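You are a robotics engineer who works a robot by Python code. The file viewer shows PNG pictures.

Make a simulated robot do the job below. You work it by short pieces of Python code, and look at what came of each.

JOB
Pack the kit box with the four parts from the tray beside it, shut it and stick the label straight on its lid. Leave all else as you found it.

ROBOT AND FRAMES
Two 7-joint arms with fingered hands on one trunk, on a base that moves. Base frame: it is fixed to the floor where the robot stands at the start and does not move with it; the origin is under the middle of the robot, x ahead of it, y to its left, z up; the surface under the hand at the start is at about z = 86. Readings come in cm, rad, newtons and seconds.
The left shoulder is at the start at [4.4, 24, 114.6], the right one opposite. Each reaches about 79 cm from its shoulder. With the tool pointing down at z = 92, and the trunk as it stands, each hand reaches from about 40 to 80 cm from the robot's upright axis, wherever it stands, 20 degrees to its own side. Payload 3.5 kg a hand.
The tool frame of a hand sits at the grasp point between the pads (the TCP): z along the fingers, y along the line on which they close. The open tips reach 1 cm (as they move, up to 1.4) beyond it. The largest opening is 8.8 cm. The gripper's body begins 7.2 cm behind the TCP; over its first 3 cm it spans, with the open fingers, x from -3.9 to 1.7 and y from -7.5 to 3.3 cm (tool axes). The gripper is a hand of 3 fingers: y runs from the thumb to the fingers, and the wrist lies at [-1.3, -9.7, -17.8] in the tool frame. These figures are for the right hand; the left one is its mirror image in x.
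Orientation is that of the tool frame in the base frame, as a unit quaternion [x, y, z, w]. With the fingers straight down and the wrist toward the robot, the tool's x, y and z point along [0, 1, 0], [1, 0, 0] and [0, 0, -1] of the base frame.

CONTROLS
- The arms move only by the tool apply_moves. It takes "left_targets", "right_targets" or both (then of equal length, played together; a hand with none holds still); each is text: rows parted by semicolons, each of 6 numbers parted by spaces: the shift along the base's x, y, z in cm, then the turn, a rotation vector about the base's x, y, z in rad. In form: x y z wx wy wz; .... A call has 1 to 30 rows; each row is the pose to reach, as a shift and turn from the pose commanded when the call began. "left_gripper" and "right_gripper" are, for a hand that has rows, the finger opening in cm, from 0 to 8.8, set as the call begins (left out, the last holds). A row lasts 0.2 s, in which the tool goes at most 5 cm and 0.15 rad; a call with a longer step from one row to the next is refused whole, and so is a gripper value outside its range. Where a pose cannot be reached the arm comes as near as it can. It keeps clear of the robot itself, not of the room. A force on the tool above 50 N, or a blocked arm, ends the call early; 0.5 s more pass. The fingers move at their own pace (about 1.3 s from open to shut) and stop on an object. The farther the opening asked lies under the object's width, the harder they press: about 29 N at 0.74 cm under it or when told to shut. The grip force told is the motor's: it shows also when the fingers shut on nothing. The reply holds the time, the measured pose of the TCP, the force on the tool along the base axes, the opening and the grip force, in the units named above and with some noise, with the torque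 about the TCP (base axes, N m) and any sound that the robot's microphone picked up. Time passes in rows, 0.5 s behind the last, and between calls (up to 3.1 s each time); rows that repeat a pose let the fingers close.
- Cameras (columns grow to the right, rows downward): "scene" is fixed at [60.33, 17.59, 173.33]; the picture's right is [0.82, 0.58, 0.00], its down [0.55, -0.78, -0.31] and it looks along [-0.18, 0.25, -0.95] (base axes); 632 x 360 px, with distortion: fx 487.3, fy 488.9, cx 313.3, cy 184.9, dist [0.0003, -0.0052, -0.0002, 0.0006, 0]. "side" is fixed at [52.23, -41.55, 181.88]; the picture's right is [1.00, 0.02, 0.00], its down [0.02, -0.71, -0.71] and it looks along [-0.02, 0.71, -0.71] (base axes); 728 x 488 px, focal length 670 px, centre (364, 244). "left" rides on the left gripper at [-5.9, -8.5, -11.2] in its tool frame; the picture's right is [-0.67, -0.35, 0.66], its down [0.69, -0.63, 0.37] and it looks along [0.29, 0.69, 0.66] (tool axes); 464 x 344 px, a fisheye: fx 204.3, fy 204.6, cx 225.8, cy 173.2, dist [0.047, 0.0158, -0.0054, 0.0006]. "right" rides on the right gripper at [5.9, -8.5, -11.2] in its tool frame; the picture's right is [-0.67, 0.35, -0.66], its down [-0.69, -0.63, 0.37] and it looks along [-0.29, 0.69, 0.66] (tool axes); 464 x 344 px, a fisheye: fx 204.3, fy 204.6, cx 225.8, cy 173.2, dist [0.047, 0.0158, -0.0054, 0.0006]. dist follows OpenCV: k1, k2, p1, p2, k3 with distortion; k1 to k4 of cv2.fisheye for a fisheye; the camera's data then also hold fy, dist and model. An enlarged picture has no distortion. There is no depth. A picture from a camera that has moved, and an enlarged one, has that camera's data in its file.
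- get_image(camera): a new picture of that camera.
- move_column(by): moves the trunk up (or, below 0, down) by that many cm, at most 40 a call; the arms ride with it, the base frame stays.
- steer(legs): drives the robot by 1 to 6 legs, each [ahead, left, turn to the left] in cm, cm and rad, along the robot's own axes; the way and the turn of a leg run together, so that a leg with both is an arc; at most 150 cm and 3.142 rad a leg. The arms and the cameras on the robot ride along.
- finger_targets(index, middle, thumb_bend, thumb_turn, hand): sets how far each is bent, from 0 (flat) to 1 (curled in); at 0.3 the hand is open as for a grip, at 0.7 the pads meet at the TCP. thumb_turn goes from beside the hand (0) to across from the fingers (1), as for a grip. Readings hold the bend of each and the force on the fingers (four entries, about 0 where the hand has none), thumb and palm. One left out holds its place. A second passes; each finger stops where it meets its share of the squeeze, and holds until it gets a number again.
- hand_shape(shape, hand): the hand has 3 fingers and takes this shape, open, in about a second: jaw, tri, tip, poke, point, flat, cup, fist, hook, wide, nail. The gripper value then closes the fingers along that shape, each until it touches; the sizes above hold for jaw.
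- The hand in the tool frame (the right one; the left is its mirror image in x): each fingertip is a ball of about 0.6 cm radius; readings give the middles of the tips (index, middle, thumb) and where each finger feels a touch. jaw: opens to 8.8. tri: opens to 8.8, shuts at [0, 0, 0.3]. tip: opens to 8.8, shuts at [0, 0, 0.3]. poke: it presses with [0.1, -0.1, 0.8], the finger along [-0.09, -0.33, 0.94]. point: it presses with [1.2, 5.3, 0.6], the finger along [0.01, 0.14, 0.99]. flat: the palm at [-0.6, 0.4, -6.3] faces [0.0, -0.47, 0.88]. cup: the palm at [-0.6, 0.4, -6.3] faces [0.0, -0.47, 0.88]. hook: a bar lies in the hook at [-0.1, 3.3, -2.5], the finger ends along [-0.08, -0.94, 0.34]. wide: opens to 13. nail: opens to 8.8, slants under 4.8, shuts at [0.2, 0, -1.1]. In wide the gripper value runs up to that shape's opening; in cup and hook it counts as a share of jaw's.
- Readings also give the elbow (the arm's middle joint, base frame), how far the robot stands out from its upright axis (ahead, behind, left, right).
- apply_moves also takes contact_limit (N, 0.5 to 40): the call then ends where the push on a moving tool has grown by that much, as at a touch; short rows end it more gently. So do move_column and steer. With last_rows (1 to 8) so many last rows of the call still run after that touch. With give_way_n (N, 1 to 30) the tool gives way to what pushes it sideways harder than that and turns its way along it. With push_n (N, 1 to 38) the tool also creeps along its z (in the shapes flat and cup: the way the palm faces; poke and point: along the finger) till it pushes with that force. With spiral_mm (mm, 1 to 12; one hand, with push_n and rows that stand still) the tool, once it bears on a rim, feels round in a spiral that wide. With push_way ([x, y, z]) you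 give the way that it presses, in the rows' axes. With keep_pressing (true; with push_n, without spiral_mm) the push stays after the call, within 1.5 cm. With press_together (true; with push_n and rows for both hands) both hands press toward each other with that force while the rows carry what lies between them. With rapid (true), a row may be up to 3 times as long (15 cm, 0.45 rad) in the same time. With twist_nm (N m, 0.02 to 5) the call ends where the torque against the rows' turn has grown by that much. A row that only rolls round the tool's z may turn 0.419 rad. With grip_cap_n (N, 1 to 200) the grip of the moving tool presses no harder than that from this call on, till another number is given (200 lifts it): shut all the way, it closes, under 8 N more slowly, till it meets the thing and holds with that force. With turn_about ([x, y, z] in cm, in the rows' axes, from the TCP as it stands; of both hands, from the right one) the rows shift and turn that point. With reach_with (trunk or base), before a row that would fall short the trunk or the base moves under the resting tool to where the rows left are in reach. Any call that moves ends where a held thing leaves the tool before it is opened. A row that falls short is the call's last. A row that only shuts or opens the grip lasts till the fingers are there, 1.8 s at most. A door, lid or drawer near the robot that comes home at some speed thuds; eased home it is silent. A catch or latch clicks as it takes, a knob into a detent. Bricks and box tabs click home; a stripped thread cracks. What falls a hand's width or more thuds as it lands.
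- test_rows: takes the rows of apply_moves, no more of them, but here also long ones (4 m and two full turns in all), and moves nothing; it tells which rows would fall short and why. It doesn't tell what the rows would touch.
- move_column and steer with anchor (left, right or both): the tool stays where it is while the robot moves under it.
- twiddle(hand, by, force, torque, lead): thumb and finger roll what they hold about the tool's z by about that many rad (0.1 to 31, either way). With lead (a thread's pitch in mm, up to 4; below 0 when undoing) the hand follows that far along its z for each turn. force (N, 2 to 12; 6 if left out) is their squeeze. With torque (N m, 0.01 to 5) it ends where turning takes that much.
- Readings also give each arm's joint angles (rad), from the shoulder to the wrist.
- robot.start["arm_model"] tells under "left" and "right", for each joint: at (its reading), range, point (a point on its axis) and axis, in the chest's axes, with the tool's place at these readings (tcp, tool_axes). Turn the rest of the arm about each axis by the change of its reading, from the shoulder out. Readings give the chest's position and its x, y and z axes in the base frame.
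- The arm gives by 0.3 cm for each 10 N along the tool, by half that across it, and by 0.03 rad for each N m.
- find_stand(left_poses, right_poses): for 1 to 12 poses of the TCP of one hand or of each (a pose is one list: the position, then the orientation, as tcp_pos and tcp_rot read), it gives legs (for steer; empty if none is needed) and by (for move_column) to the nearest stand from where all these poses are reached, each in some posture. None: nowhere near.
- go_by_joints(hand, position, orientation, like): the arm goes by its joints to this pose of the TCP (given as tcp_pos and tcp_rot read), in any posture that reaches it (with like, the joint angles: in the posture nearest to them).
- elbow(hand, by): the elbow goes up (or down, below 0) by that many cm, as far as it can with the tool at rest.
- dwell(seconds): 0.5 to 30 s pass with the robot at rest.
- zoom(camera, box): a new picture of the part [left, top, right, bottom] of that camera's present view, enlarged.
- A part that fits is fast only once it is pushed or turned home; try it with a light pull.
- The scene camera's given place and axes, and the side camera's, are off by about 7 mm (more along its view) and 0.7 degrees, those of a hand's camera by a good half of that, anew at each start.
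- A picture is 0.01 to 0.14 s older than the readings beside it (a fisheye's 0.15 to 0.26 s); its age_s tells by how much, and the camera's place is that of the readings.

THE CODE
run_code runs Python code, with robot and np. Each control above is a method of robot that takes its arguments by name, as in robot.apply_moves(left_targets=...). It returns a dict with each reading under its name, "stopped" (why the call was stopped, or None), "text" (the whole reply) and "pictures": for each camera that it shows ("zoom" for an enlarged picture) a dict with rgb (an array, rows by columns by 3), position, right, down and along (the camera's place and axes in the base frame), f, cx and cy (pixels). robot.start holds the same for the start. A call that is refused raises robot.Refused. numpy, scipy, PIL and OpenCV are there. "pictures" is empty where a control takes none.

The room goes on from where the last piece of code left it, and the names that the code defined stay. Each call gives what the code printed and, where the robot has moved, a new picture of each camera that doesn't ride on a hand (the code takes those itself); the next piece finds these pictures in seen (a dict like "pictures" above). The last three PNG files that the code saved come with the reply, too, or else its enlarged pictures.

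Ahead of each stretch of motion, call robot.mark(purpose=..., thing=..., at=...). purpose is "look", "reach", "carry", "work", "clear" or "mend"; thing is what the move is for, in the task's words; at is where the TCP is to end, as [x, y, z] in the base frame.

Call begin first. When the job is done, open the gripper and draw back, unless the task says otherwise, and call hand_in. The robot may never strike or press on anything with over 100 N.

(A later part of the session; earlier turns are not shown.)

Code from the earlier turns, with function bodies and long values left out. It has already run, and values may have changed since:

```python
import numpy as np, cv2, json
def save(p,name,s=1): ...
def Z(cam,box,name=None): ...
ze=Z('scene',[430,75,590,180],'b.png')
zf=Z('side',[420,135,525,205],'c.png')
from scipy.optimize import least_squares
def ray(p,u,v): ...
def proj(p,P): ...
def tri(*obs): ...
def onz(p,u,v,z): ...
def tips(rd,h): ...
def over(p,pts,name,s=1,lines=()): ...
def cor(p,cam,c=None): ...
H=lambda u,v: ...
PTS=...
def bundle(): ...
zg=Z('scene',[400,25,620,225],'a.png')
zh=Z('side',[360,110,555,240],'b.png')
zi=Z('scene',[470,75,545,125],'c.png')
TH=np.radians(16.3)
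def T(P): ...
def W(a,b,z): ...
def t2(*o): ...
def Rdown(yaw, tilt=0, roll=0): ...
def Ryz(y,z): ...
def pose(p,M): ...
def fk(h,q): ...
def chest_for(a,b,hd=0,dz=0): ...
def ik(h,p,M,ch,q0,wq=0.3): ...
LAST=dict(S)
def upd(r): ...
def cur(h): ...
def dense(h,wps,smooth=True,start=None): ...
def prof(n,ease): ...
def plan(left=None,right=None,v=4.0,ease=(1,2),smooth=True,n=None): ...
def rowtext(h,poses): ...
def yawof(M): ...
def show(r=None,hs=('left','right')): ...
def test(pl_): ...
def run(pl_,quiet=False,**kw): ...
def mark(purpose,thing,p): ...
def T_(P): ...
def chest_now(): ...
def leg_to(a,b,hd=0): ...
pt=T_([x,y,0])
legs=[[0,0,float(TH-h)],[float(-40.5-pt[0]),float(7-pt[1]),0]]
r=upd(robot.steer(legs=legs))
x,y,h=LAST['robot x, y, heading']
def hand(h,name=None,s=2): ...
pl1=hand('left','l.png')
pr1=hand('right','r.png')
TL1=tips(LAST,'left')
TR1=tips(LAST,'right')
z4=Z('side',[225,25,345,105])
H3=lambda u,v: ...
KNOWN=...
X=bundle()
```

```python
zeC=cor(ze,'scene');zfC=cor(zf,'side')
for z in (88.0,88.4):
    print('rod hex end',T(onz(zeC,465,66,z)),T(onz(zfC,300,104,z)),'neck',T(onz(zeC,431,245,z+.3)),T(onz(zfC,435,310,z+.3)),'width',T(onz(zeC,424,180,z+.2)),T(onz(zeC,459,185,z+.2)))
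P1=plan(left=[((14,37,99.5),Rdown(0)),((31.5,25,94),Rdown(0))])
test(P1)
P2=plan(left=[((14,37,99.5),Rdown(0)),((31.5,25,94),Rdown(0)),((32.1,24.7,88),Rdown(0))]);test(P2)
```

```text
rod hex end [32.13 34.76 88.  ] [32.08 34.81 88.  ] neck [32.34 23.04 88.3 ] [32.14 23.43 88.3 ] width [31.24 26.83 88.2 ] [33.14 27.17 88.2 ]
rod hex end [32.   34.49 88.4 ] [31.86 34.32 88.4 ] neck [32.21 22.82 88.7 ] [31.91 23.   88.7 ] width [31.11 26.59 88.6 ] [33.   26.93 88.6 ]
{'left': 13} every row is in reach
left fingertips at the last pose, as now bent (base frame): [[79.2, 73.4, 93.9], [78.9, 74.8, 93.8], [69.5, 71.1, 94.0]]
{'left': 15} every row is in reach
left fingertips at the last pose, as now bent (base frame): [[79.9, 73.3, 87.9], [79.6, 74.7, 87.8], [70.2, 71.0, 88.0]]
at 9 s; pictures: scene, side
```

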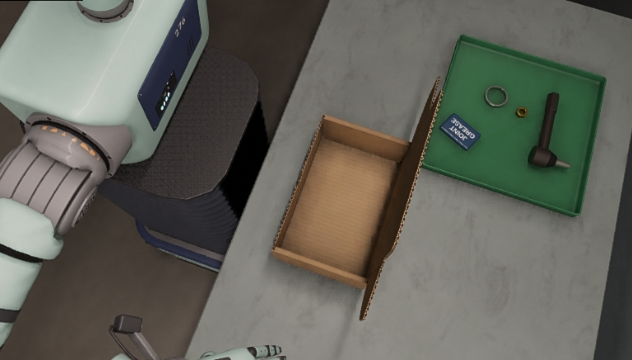

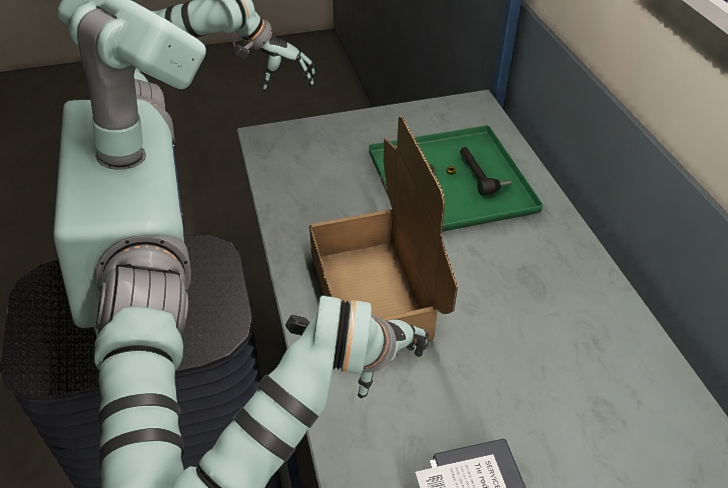

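```python
mark('reach','tie rod end',(32.1,24.8,88.1))
P1=plan(left=[((14,37,99.5),Rdown(0)),((31.8,25,93.5),Rdown(0))])
r=run(P1,left_gripper=4.6)
print(LAST['left_fingertips'],LAST['chest position'])
pl2=hand('left');TL2=tips(LAST,'left')
over(cor(pl2,'left'),list(TL2)+[X[n] for n in('nut','ring','head','g1','g2','g3','g4','stud')]+[W(32.05,34.6,88.2),W(32.1,24.8,88.4)],'l.png',3)
z5=Z('side',[420,100,560,210]);over(cor(z5,'side'),TL2,'a.png')
z6=Z('scene',[480,60,632,190]);over(cor(z6,'scene'),TL2,'b.png')
```

```text
stopped: None t 12.9 []
left [31.54 25.04 93.56] y [ 1. -0. -0.] z [-0.  0. -1.] F [0.6 0.3 0.5] gap 4.61 grip 0.1 ff [0.0, 0.1, 0.1, 0.0, 0.0, 0.0] elbow [ -5.  38. 108.] q [ 1.32  0.57 -0.71  0.94  1.16 -1.39  0.92]
[[-0.46, 2.94, 0.42], [0.96, 2.88, 0.3], [-0.02, -2.99, 0.2]] [12.35, 34.76, 114.59]
at 13 s; pictures: scene, side, l.png, a.png, b.png
```

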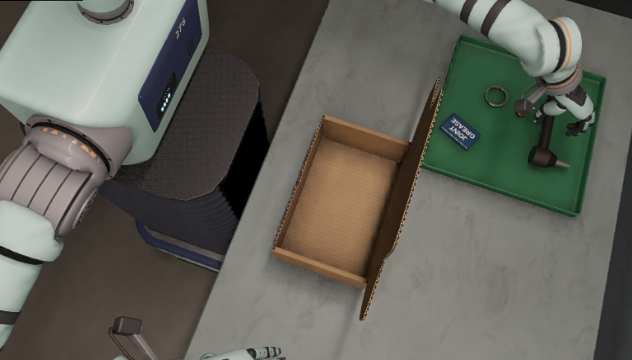

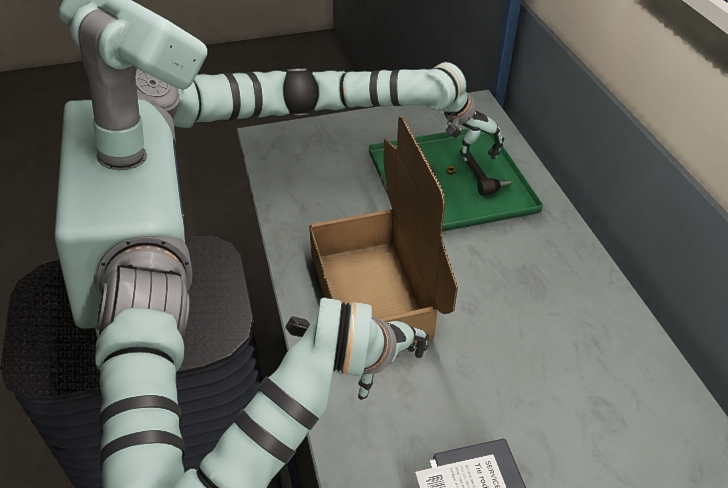

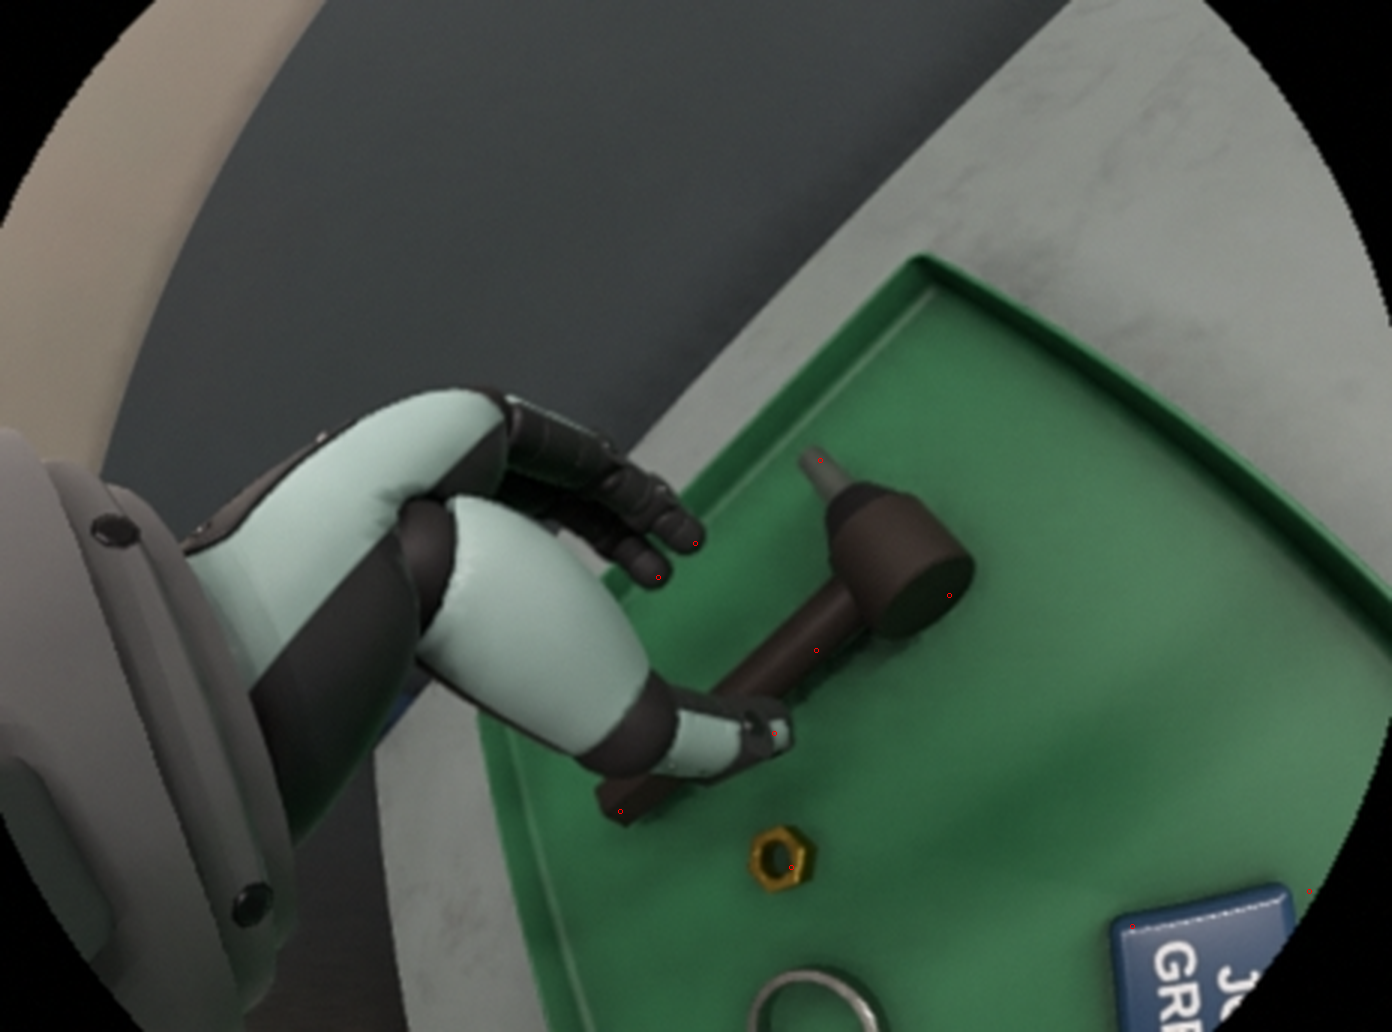

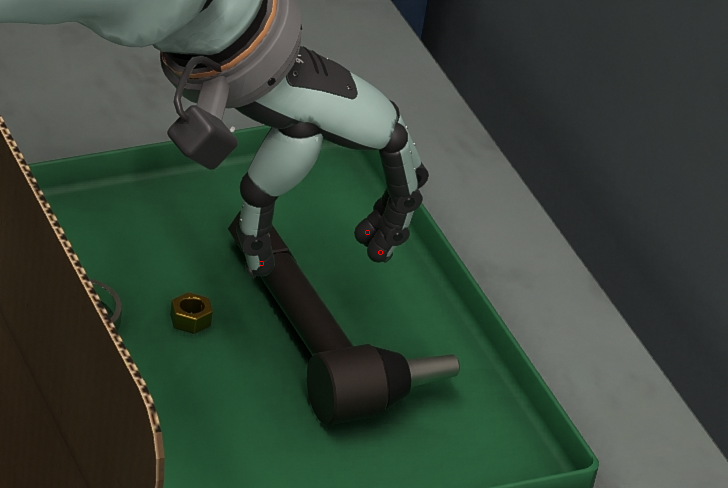

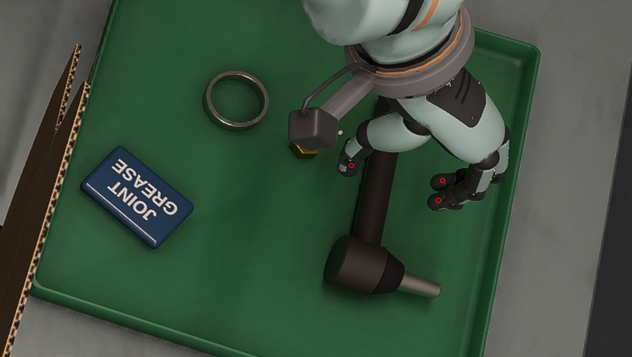

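```python
KNOWN+=[(z5,'side',380,250,TL2[0],2),(z5,'side',367,231,TL2[1],2),(z5,'side',262,263,TL2[2],3),
(z6,'scene',437,201,TL2[0],2),(z6,'scene',440,182,TL2[1],2),(z6,'scene',349,166,TL2[2],3),
(pl2,'left',*H3(684,533),TL2[0],1),(pl2,'left',*H3(650,568),TL2[1],1),(pl2,'left',*H3(768,724),TL2[2],2)]
PTS['nut'].append((pl2,'left',*H3(776,859),0.7))
PTS['head'].append((pl2,'left',*H3(930,595),1))
PTS['stud'].append((pl2,'left',*H3(809,456),1.5))
PTS['g2'].append((pl2,'left',*H3(1114,918),1.5))
PTS['g3'].append((pl2,'left',*H3(1288,886),1.5))
PTS['tBR'].append((pl2,'left',*H3(920,256),1))
import io,contextlib
def qb():
    with contextlib.redirect_stdout(io.StringIO()) as f: X=bundle()
    print('\n'.join(f.getvalue().split('\n')[:4]));return X,f.getvalue()
X,txt=qb();print('\n'.join(txt.split('\n')[-10:]))
for n in X: print(n,T(X[n]))
zeC=cor(ze,'scene');zfC=cor(zf,'side');p2=cor(pl2,'left')
print('hex end',t2((zeC,465,66),(zfC,300,104),(p2,*H3(615,803))))
print('neck',t2((zeC,431,245),(zfC,435,310),(p2,*H3(852,600))))
```

```text
scene [ 0.1909 -0.1751 -0.1585 -0.0121  0.0017 -0.005 ]
side [ 0.1475  0.0311  0.1726 -0.0037 -0.0002  0.0063]
left [-0.1917  0.2632  0.1616 -0.0123 -0.0088 -0.0044]
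right [ 0.1772  0.0466 -0.5036  0.0071 -0.0012 -0.0022]
side [-0.6  1.7]
side [0.  1.5]
side [-0.9 -0.2]
scene [-0.3  0.5]
scene [ 0.7 -0.4]
scene [0.5 0.5]
left [1.7 1.7]
left [1.1 1.2]
left [-1.5  0.6]

FLtop [-7.99 12.82 94.71]
FRtop [ -8.12 -12.91  94.68]
BRtop [  8.17 -12.9   94.53]
BLtop [ 8.07 12.7  94.75]
BLin [ 7.9  12.05 86.59]
FRbot [ -8.14 -12.82  86.46]
BRbot [  8.29 -12.9   86.14]
RflapTip [  8.33 -19.02 107.15]
RflapRoot [  8.31 -11.56 110.18]
LflapTip [  8.36  18.9  107.16]
nut [27.25 29.51 87.61]
stud [37.77 21.07 88.16]
lab1 [ -4.   -38.67  93.69]
lab2 [  7.35 -39.13  93.77]
disp [  9.93 -37.27  93.65]
ring [21.86 31.23 87.42]
head [30.66 20.89 88.43]
g1 [14.77 24.84 87.53]
g2 [20.93 22.09 87.3 ]
g3 [19.12 18.32 87.58]
g4 [12.96 21.12 87.51]
tFL [11.67 41.81 88.23]
tBL [41.24 41.94 88.12]
tBR [41.11 12.5  88.25]
hex end (array([32.29, 35.04, 87.77]), [0.03, 0.05, 0.03])
neck (array([32.06, 22.82, 88.83]), [0.18, 0.19, 0.04])
at 13 s; pictures: none, as the robot has not moved
```

```python
def grip(h,g,n=1,**kw):
    r=upd(robot.apply_moves(**{h+'_targets':'; '.join(['0 0 0 0 0 0']*n),h+'_gripper':g},**kw));show(r,(h,));return r
r=run(plan(left=[((32.3,24.9,88.2),Rdown(0))],v=2.2))
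r=grip('left',0)
print(LAST['left_fingertips'],LAST['left_wrist_torque'])
z5=Z('side',[420,110,560,220],'a.png');pl3=hand('left','l.png')
```

```text
stopped: None t 14.0 []
left [32.41 24.81 88.23] y [ 1. -0. -0.] z [-0.  0. -1.] F [ 0.2 -0.9 -1.2] gap 4.61 grip 0.0 ff [0.0, 0.0, 0.1, 0.0, 0.0, 0.0] elbow [ -5.  36. 106.] q [ 1.29  0.5  -0.74  0.8   1.08 -1.22  0.83]
stopped: None t 16.3 []
left [32.47 24.85 88.22] y [ 1. -0. -0.] z [-0.  0. -1.] F [0.1 0.5 0.4] gap 0.96 grip 28.9 ff [18.3, 9.6, 0.1, 0.0, 26.5, 0.1] elbow [ -5.  36. 106.] q [ 1.3   0.5  -0.74  0.79  1.08 -1.22  0.82]
[[-0.5, 1.01, 0.33], [0.91, 1.22, 0.33], [0.0, -1.42, 0.21]] [0.02, 0.01, 0.0]
at 16 s; pictures: scene, side, a.png, l.png
```

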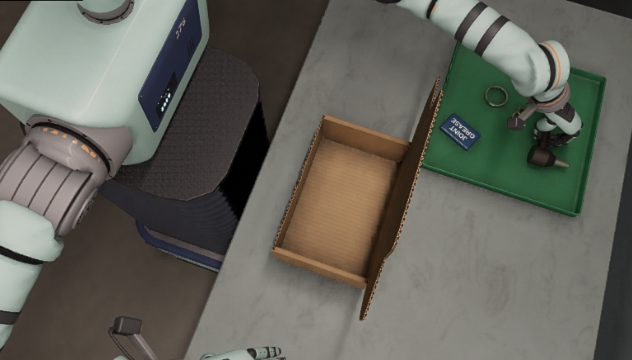

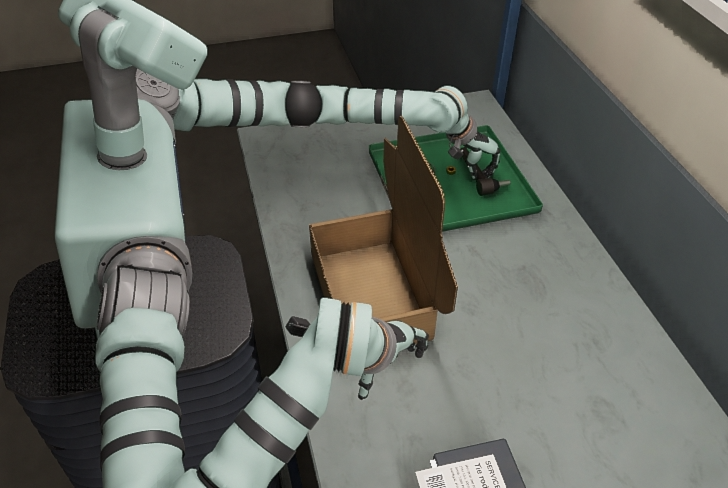

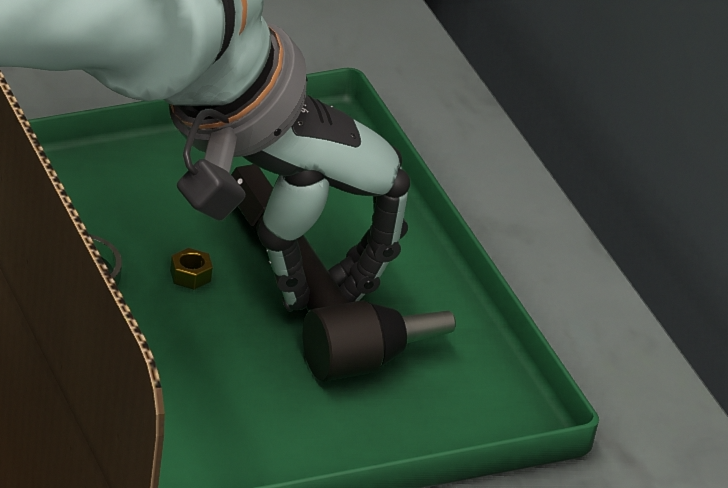

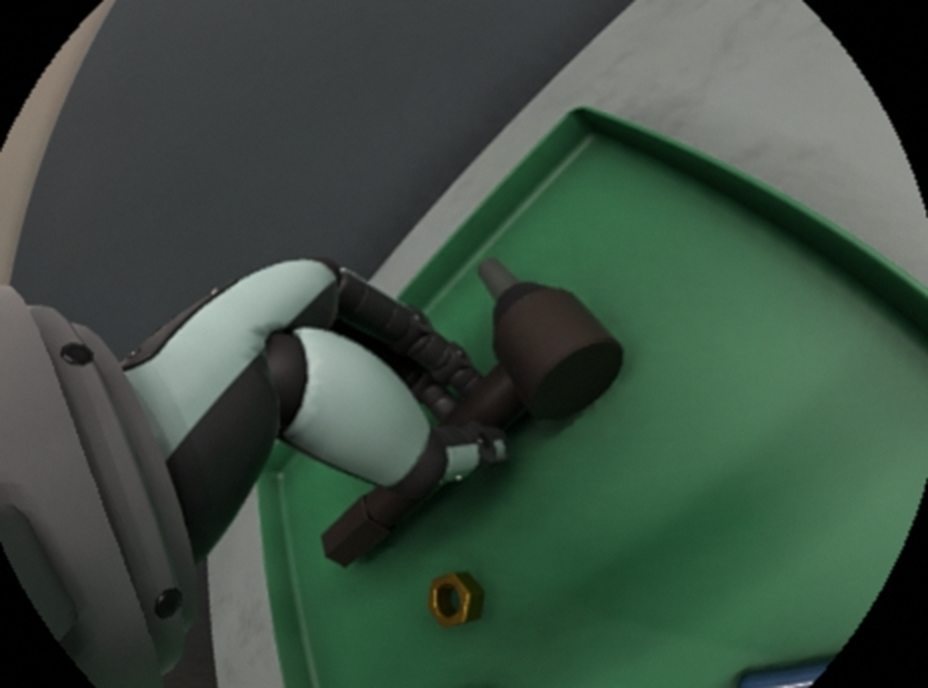

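```python
WP=[((30.5,26.5,93.5),Rdown(0)),((18,31,98.5),Rdown(-10)),((5,29.5,100),Rdown(-20)),((-1.5,18,100.5),Rdown(-20)),((0,-2.3,99.5),Rdown(-15))]
P1=plan(left=WP,v=3.6,ease=(2,2));test(P1)
test(plan(left=WP+[((1,-2.3,88.3),Rdown(-15))]))
def hand_spheres(h,gap=3):
    g=gap/2+0.6
    s=[((-0.5,g,0.3),.7),((0.9,g,0.3),.7),((0,-g,0.2),.7),((-0.7,g/2+2.7,-3.6),1.),((1.2,g/2+2.7,-3.6),1.),((0,-g/2-1.8,-3.5),1.1),((0,-3,-6.5),1.6),
       ((-0.7,2,-7.2),1.3),((1.5,2,-7.2),1.3),((1,-1.5,-9.5),2.7),((1.3,-6.4,-13.4),4.4),((1.3,-9.7,-17.8),5.),((-6.3,-9.4,-12.1),2.3)]
    P=np.array([a for a,b in s],float);rr=np.array([b for a,b in s])
    if h=='right':P[:,0]*=-1
    return P,rr
def dbox(P,lo,hi): return np.linalg.norm(np.maximum(np.maximum(np.array(lo)-P,P-np.array(hi)),0),axis=-1)
OBS={'lid':((8.0,-11.6,86),(8.5,11.6,118)),'flaps':((8.0,-19,94.6),(8.5,19,110)),'front':((-8.2,-12.9,86),(-7.8,12.9,94.7)),'Lw':((-8.2,12,86),(8.2,12.9,94.7)),'Rw':((-8.2,-12.9,86),(8.2,-12,94.7))}
def clear(h,poses,gap=3,extra=()):
    P,rr=hand_spheres(h,gap)
    if len(extra): P=np.vstack([P,[e[0] for e in extra]]);rr=np.r_[rr,[e[1] for e in extra]]
    out={}
    for n,(lo,hi) in OBS.items():
        d=np.array([dbox(p+P@M.T,lo,hi)-rr for p,M in poses]);i=np.unravel_index(d.argmin(),d.shape);out[n]=(round(float(d.min()),1),'row',int(i[0]),'sph',int(i[1]))
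    print(out)
rod=[((10,0,0),1.2),((5,0,0),1),((-3.9,0,-.5),2.4),((-3.9,5,-.5),.7)]
clear('left',P1['left'],2,rod)
```

```text
{'left': 21} every row is in reach
left fingertips at the last pose, as now bent (base frame): [[53.0, 37.0, 99.2], [53.0, 38.4, 99.3], [50.5, 37.5, 99.4]]
{'left': 22} every row is in reach
left fingertips at the last pose, as now bent (base frame): [[53.9, 37.3, 88.0], [54.0, 38.7, 88.1], [51.4, 37.8, 88.2]]
{'lid': (3.3, 'row', 20, 'sph', 4), 'flaps': (3.1, 'row', 11, 'sph', 16), 'front': (5.6, 'row', 14, 'sph', 15), 'Lw': (3.9, 'row', 14, 'sph', 15), 'Rw': (5.6, 'row', 20, 'sph', 15)}
at 16 s; pictures: scene, side
```

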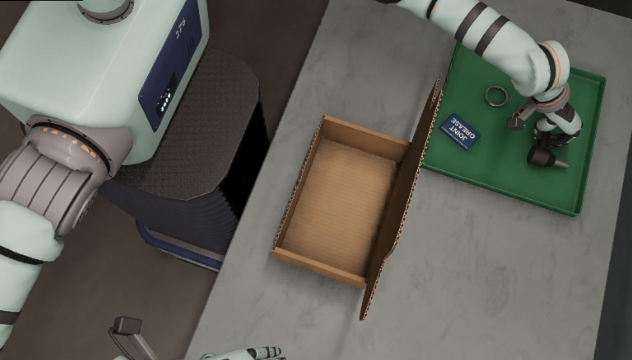

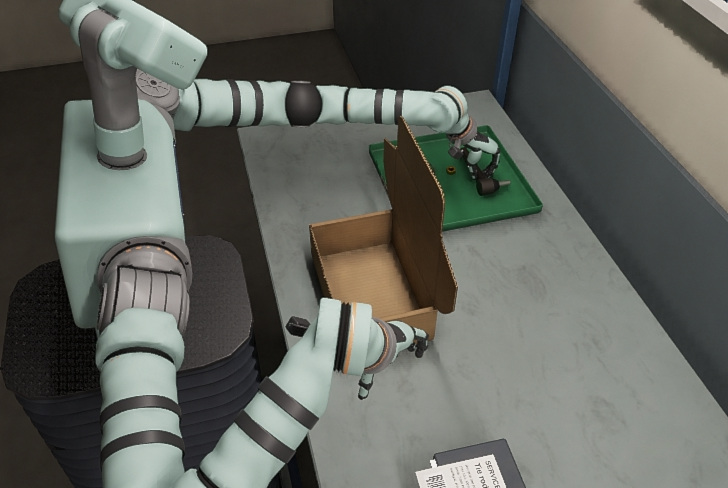

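```python
mark('carry','tie rod end',(1,-2.3,88.3))
r=run(P1);print(LAST['left_fingertips'],LAST['left_wrist_torque'])
z5=Z('side',[290,170,470,370],'a.png');z6=Z('scene',[260,100,440,310],'b.png');pl3=hand('left','l.png')
```

```text
stopped: stopped in row 4 (left hand): the held thing left the tool; the commanded pose is now the measured one t 17.3 []
left [31.65 25.48 91.19] y [ 1. -0.  0.] z [ 0.  0. -1.] F [-0.   0.2 -0.4] gap 0.04 grip 20.8 ff [0.0, 0.0, 0.1, 0.0, 0.0, 0.0] elbow [ -5.  37. 107.] q [ 1.28  0.56 -0.7   0.93  1.12 -1.33  0.88]
[[-0.54, 0.37, 0.39], [0.84, 0.36, 0.4], [0.11, -0.52, 0.25]] [-0.01, 0.03, 0.02]
at 17 s; pictures: scene, side, a.png, b.png, l.png
```

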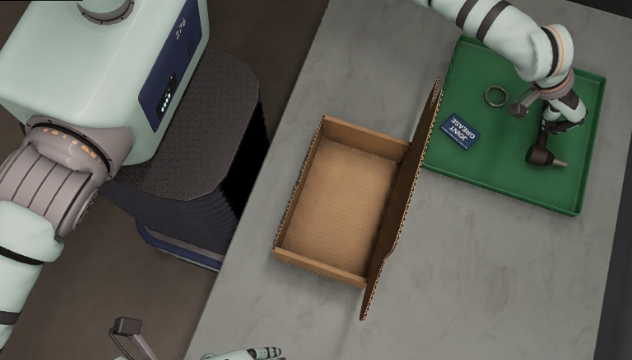

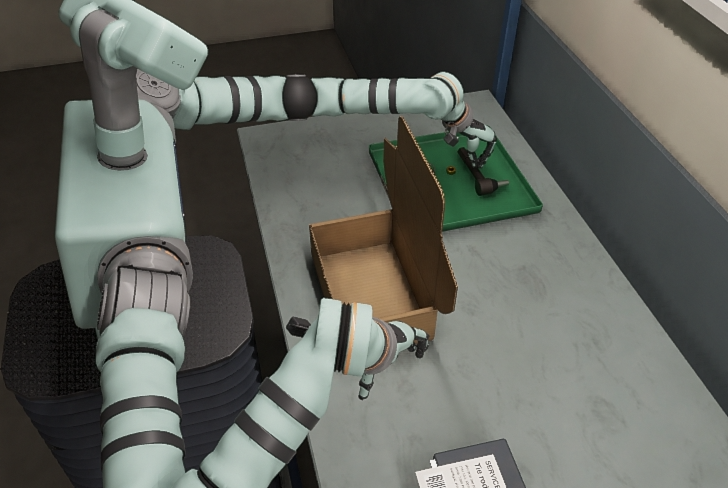

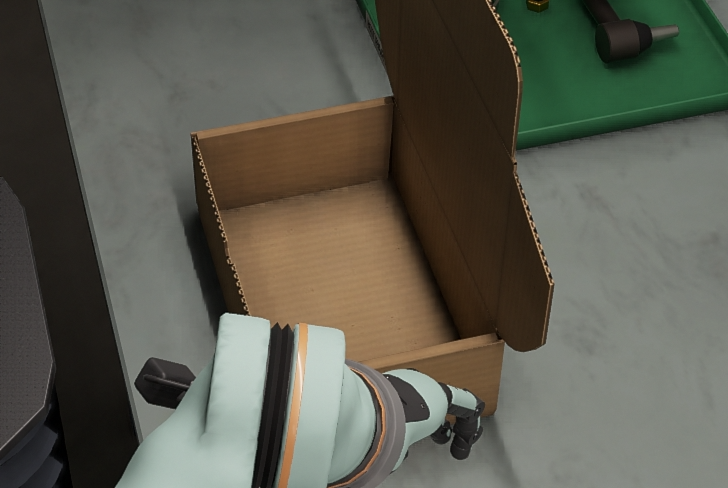

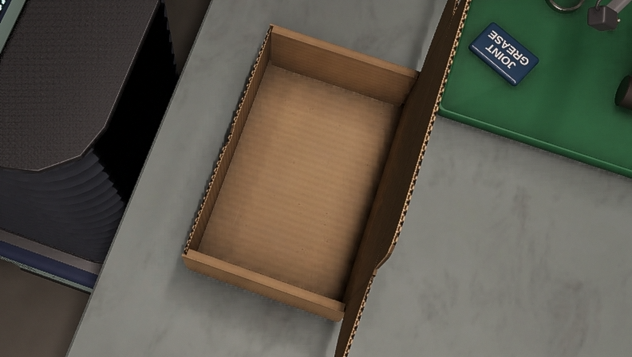

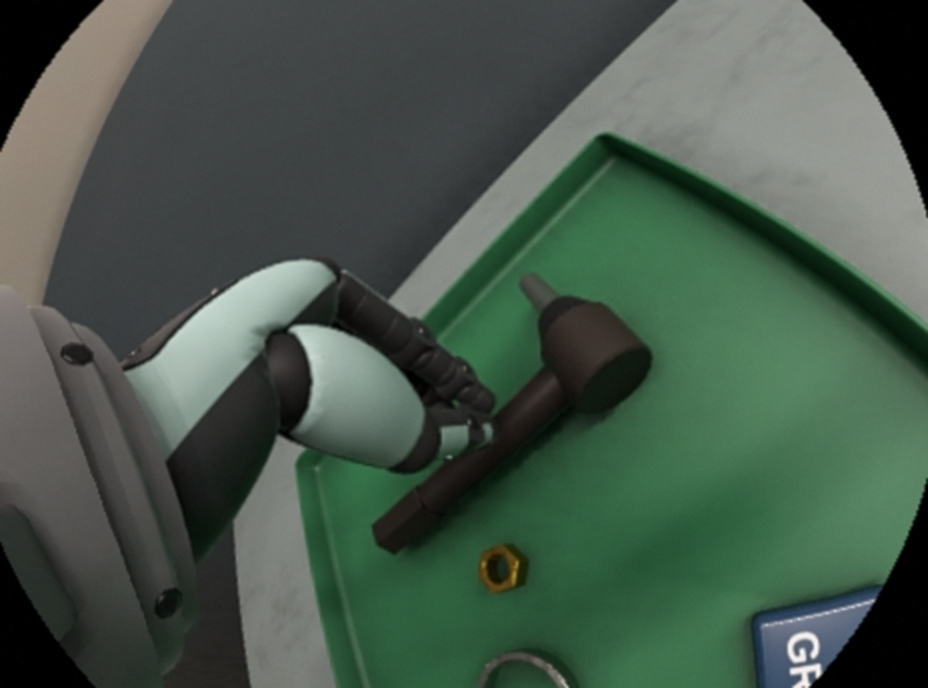

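```python
import os;print(sorted(os.listdir('.'))[-30:])
TL3=tips(LAST,'left');print([T(t) for t in TL3])
z7=Z('side',[430,125,530,205]);over(cor(z7,'side'),TL3,'a.png',2)
z8=Z('scene',[505,90,590,180]);over(cor(z8,'scene'),TL3,'b.png',2)
z9=Z('left',[170,120,340,300]);over(cor(z9,'left'),TL3,'c.png',2)
```

```text
['.link', '.mark', '.new', '.shown', 'a.png', 'b.png', 'c.png', 'l.png', 'now.json', 'pics', 'printed.txt', 'r.png', 'z.png']
[array([32.02, 24.94, 90.8 ]), array([32.01, 26.32, 90.79]), array([31.13, 25.59, 90.94])]
at 17 s; pictures: a.png, b.png, c.png
```

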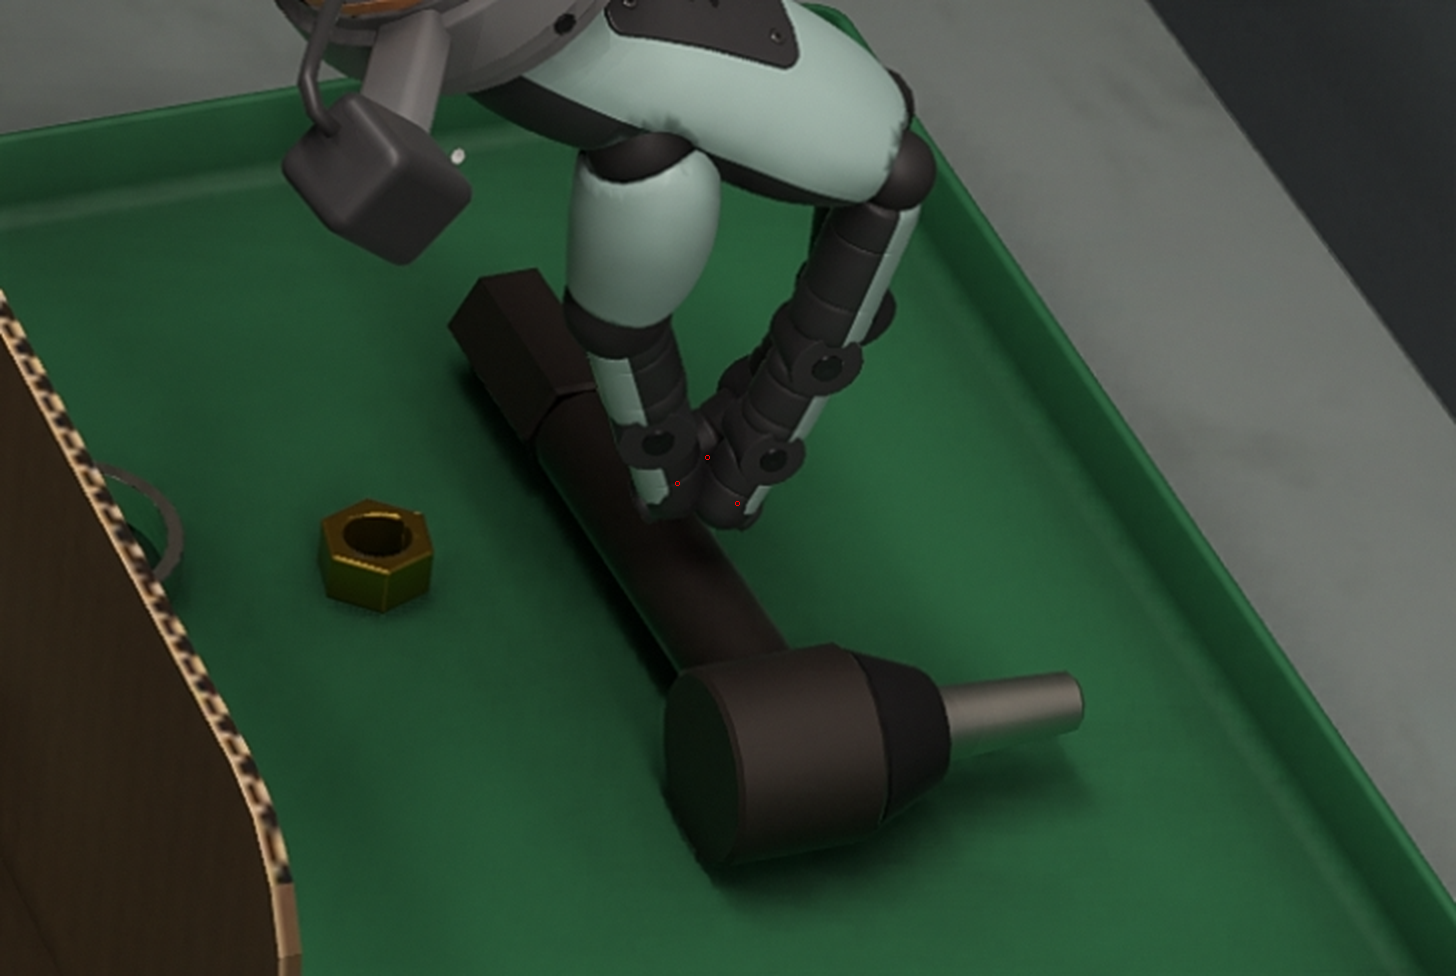

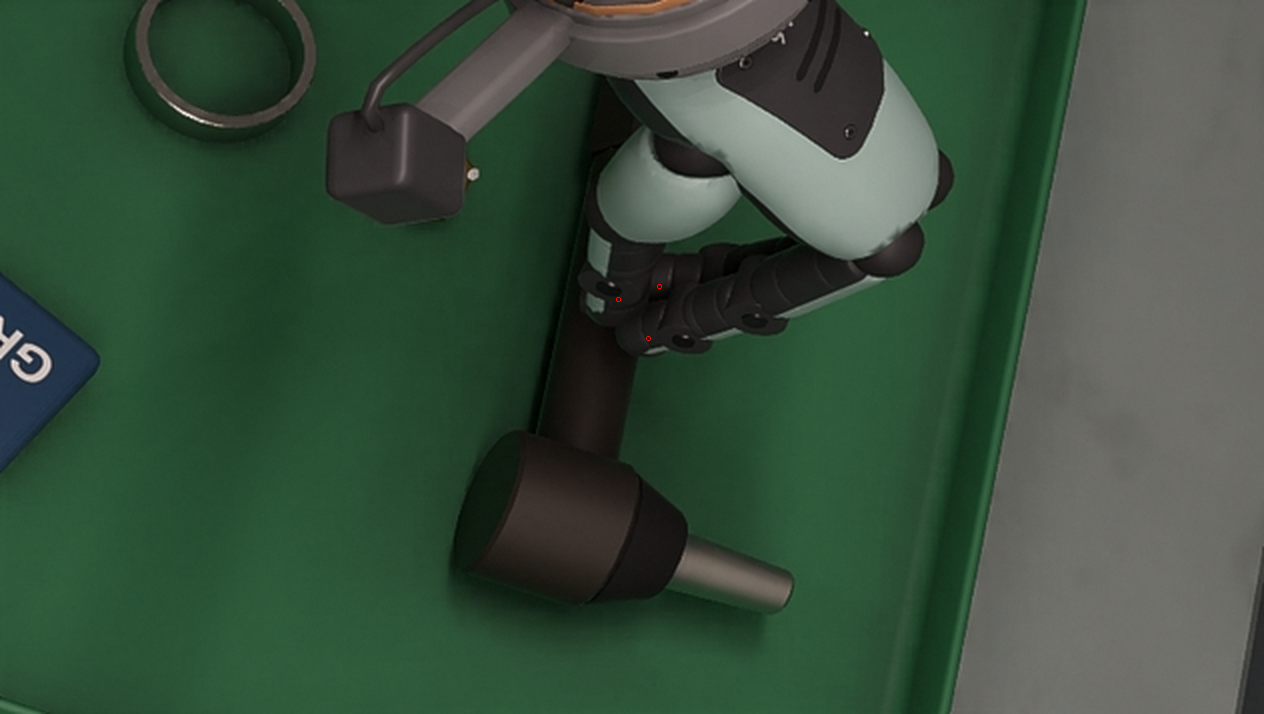

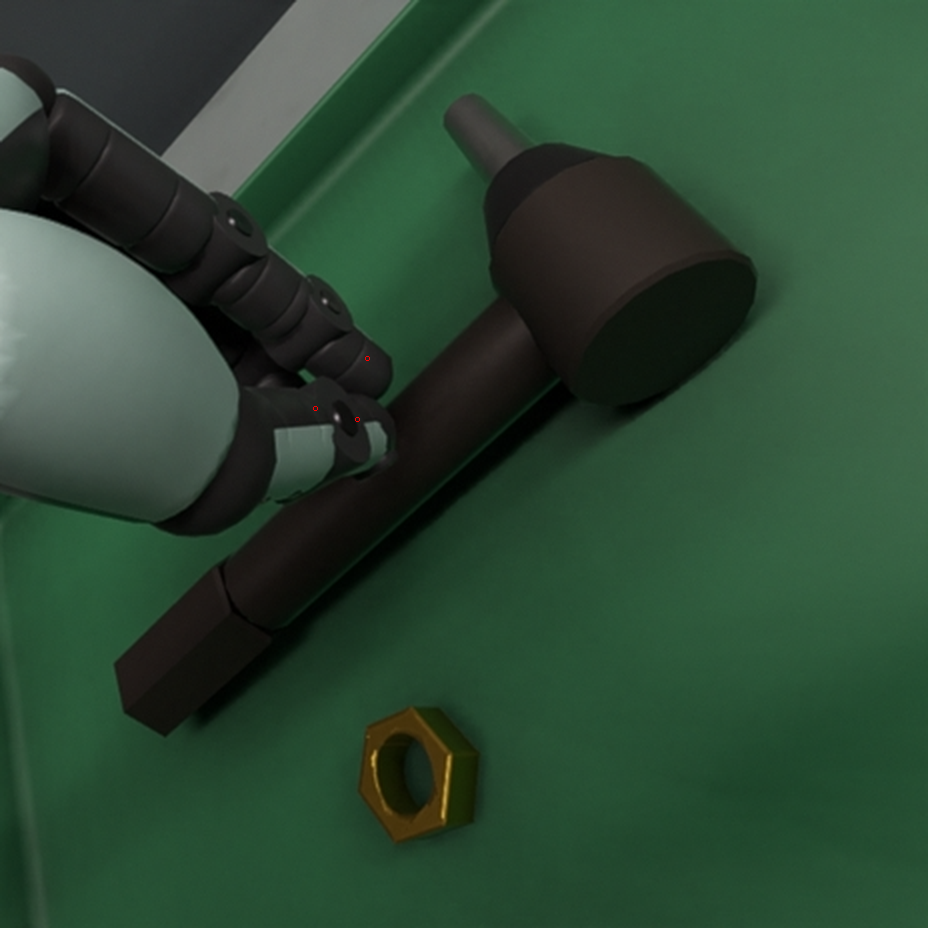

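```python
a7,a8,a9=cor(z7,'side'),cor(z8,'scene'),cor(z9,'left')
def tt(**k):
    m={'sd':a7,'sc':a8,'l':a9};return t2(*[(m[n],*H(*uv)) for n,uv in k.items()])
print('collar',tt(sd=(556,395),l=(235,615)))
print('hex end',tt(sd=(482,279),l=(124,713)),tt(sd=(448,325),l=(165,737)),tt(sd=(539,268),l=(115,663)))
print('head face',tt(sd=(703,765),sc=(487,500),l=(668,330)))
print('stud',tt(sd=(1078,700),sc=(786,592),l=(466,108)))
print('nut top',tt(sd=(433,548),l=(413,707)),tt(sd=(385,573),l=(451,753)),tt(sd=(328,559),l=(445,823)))
print('nut bot',tt(sd=(431,586),l=(437,708)),tt(sd=(384,613),l=(480,752)),tt(sd=(328,599),l=(473,820)))
print('index DIP',tt(sd=(773,460),sc=(683,341),l=(330,300)),'PIP',tt(sd=(828,368),sc=(756,320),l=(236,221)),'thumb IP',tt(sd=(657,442),sc=(607,289),l=(342,417)))
print(cur('left')[0])
# shaft axis from silhouettes
def plane(p,uv1,uv2):
    o,d1=ray(p,*uv1);_,d2=ray(p,*uv2);n=np.cross(d1,d2);return o,n/np.linalg.norm(n)
sil=[plane(a7,H(538,455),H(680,665)),plane(a7,H(710,535),H(788,648)),plane(a8,H(538,432),H(572,290)),plane(a8,H(620,455),H(637,360)),plane(a9,H(275,630),H(557,378)),plane(a9,H(405,390),H(500,298))]
for b in (23.5,25,27):
    s=least_squares(lambda x:[abs((W(x[0],b,x[1])-o)@n)-x[2] for o,n in sil],[31.7,88.2,.9]);print(b,s.x.round(2),s.fun.round(2))
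```

```text
collar (array([31.36, 31.48, 88.41]), [0.05, 0.05])
hex end (array([32.25, 37.13, 86.77]), [0.05, 0.05]) (array([30.83, 35.38, 87.28]), [0.06, 0.06]) (array([33.08, 36.41, 87.39]), [0.03, 0.03])
head face (array([30.07, 21.01, 88.43]), [0.01, 0.01, 0.02])
stud (array([37.18, 21.04, 88.31]), [0.03, 0.04, 0.02])
nut top (array([28.03, 28.8 , 87.65]), [0.03, 0.03]) (array([27.09, 28.62, 87.42]), [0.0, 0.0]) (array([26.26, 29.33, 87.37]), [0.01, 0.01])
nut bot (array([28.1 , 28.93, 86.65]), [0.05, 0.05]) (array([27.09, 28.56, 86.54]), [0.03, 0.03]) (array([26.29, 29.31, 86.45]), [0.03, 0.03])
index DIP (array([32.29, 24.37, 92.19]), [0.04, 0.04, 0.08]) PIP (array([32.99, 24.22, 94.21]), [0.06, 0.04, 0.09]) thumb IP (array([30.31, 24.99, 92.44]), [0.05, 0.1, 0.07])
[31.65049092 25.48225679 91.19      ]
23.5 [31.97 88.    0.89] [-0.04 -0.02  0.03  0.03  0.01 -0.01]
25 [31.99 87.85  0.88] [-0.02 -0.01  0.    0.01  0.02  0.  ]
27 [32.03 87.67  0.87] [-0.01  0.   -0.02 -0.02  0.03  0.01]
at 17 s; pictures: none, as the robot has not moved
```

```python
mark('mend','tie rod end',(32.05,24.9,87.6))
r=run(plan(left=[((32.05,24.9,90.6),Rdown(0))],n=3),left_gripper=4.0)
r=run(plan(left=[((32.05,24.9,87.2),Rdown(0))],v=0.6,ease=(0,2)),contact_limit=3)
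print(LAST['left_fingertips'])
z7=Z('side',[430,125,530,205],'a.png');z9=Z('left',[170,120,340,300],'c.png')
```

```text
stopped: None t 19.1 []
left [31.84 25.11 90.63] y [ 1. -0.  0.] z [ 0.  0. -1.] F [ 0.4 -0.4  0.4] gap 3.87 grip 0.1 ff [0.0, 0.0, 0.0, 0.1, 0.1, 0.0] elbow [ -5.  37. 107.] q [ 1.29  0.54 -0.71  0.89  1.1  -1.31  0.87]
stopped: stopped in row 7 (left hand): the force on the tool changed by as much as was asked; the commanded pose now lies on the row's line, as far along as the tool got t 21.3 []
left [32.06 24.92 87.37] y [ 1. -0.  0.] z [ 0.  0. -1.] F [ 0.1  0.7 -0.3] gap 3.99 grip 0.0 ff [0.1, 0.0, 0.0, 0.0, 0.1, 0.0] elbow [ -5.  36. 105.] q [ 1.26  0.5  -0.72  0.83  1.05 -1.22  0.83]
[[-0.52, 2.57, 0.22], [0.94, 2.64, 0.28], [0.0, -2.76, 0.27]]
at 21 s; pictures: scene, side, a.png, c.png
```

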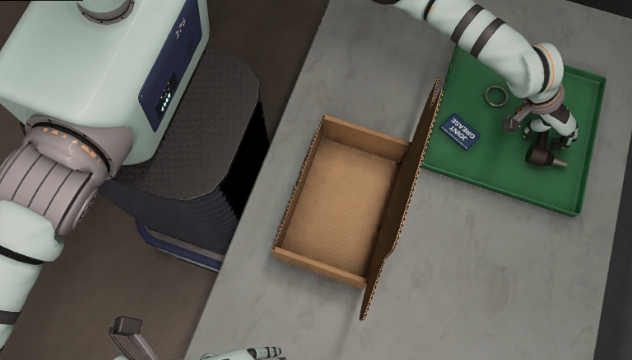

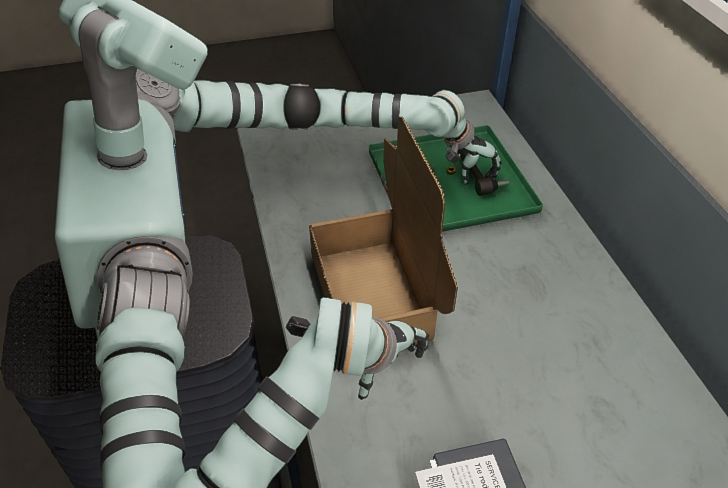

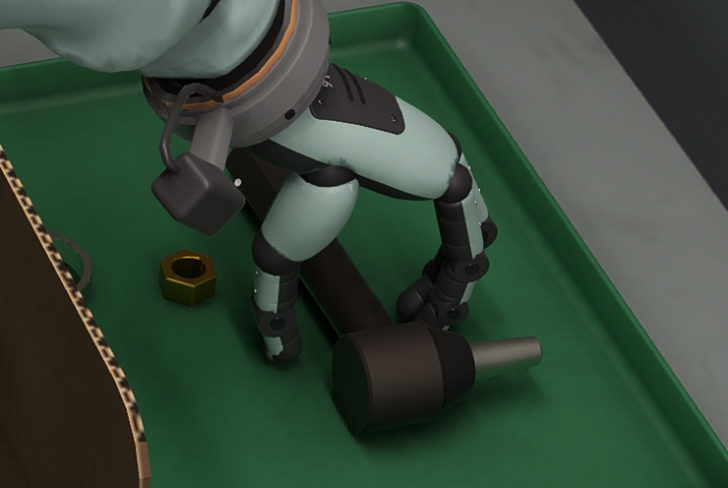

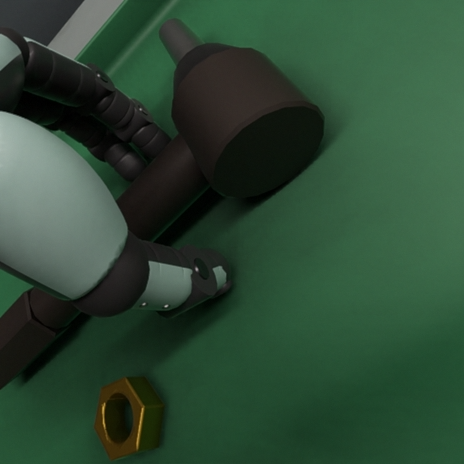

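```python
r=upd(robot.apply_moves(left_targets='0 0 0.05 0 0 0',left_gripper=0,grip_cap_n=22));show(r,('left',));print(LAST['left_fingertips'],LAST['left_wrist_torque'])
if LAST['left_finger_gap']<0.3 or LAST['left_grasp_force']<10:
    r=grip('left',0,3);print(LAST['left_fingertips'],LAST['left_wrist_torque'])
z7=Z('side',[430,125,530,205],'a.png');z9=Z('left',[170,120,340,300],'c.png')
```

```text
stopped: None t 22.4 []
left [32.03 24.89 87.41] y [ 1. -0.  0.] z [ 0.  0. -1.] F [-0.1 -0.7  2.2] gap 1.39 grip 0.0 ff [0.4, 0.0, 0.0, 0.0, 1.4, 0.1] elbow [ -5.  36. 105.] q [ 1.26  0.5  -0.72  0.82  1.05 -1.22  0.83]
[[-0.5, 1.27, 0.4], [0.94, 1.36, 0.24], [-0.03, -1.41, 0.26]] [0.03, 0.04, -0.01]
stopped: None t 24.2 []
left [32.04 24.84 87.35] y [ 1. -0.  0.] z [ 0.  0. -1.] F [ 1.   0.4 -0.2] gap 0.47 grip 22.1 ff [8.6, 2.5, 0.0, 0.1, 5.9, 0.0] elbow [ -5.  36. 106.] q [ 1.26  0.5  -0.72  0.83  1.05 -1.22  0.84]
[[-0.62, 0.46, 0.18], [1.03, 0.59, 0.14], [0.11, -0.06, -0.1]] [-0.01, 0.0, -0.01]
at 24 s; pictures: scene, side, a.png, c.png
```

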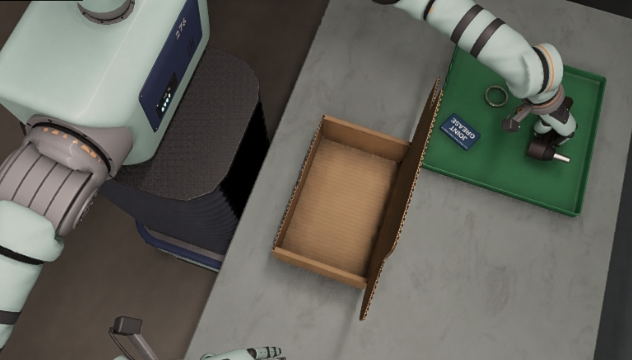

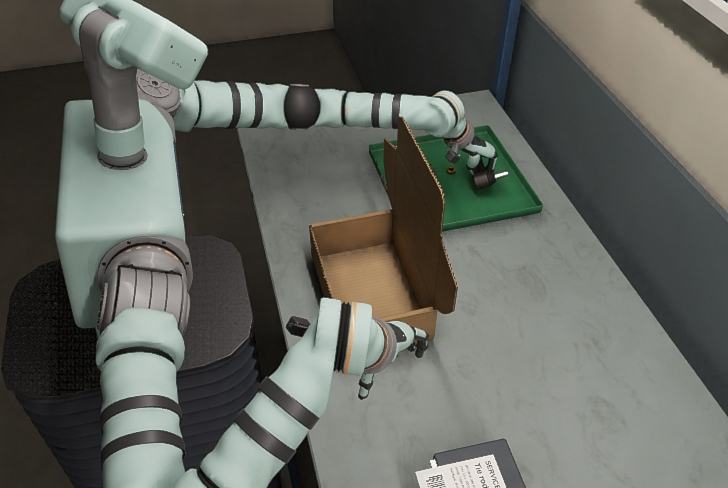

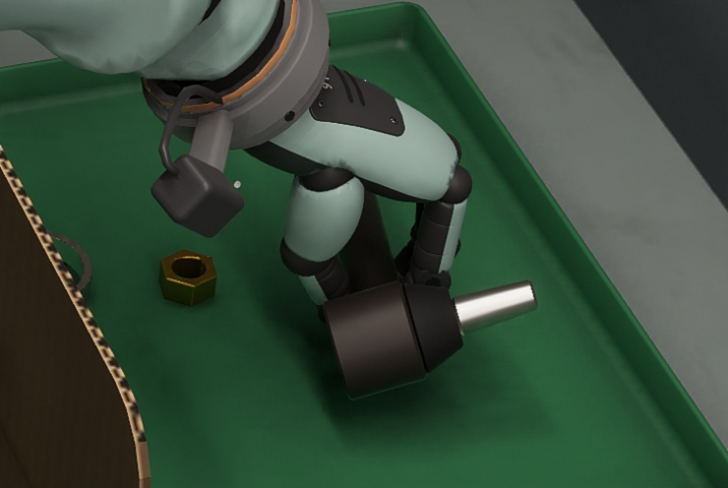

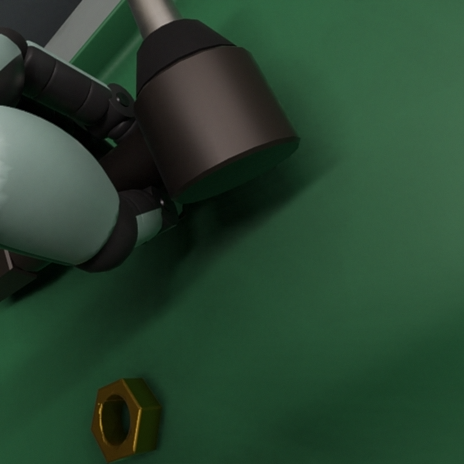

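```python
mark('carry','tie rod end',(1,-2.3,87.5))
r=run(plan(left=[((31.9,25.1,90),Rdown(0)),((30,26.5,93.5),Rdown(0))],v=1.2,ease=(2,2)));print(LAST['left_fingertips'],LAST['left_wrist_torque'])
z7=Z('side',[420,105,530,195],'a.png');z8=Z('scene',[495,75,600,175],'b.png');z9=Z('left',[100,80,380,320],'c.png')
```

```text
stopped: None t 26.7 []
left [30.16 26.47 93.59] y [ 1.  0. -0.] z [-0.  0. -1.] F [ 1.   0.1 -3.8] gap 0.42 grip 21.7 ff [10.5, 0.6, 0.1, 0.1, 6.9, 0.0] elbow [ -6.  40. 107.] q [ 1.25  0.63 -0.66  1.08  1.16 -1.46  0.96]
[[-0.47, 0.44, 0.3], [0.96, 0.39, 0.01], [0.11, -0.06, -0.1]] [-0.06, 0.02, -0.01]
at 27 s; pictures: scene, side, a.png, b.png, c.png
```

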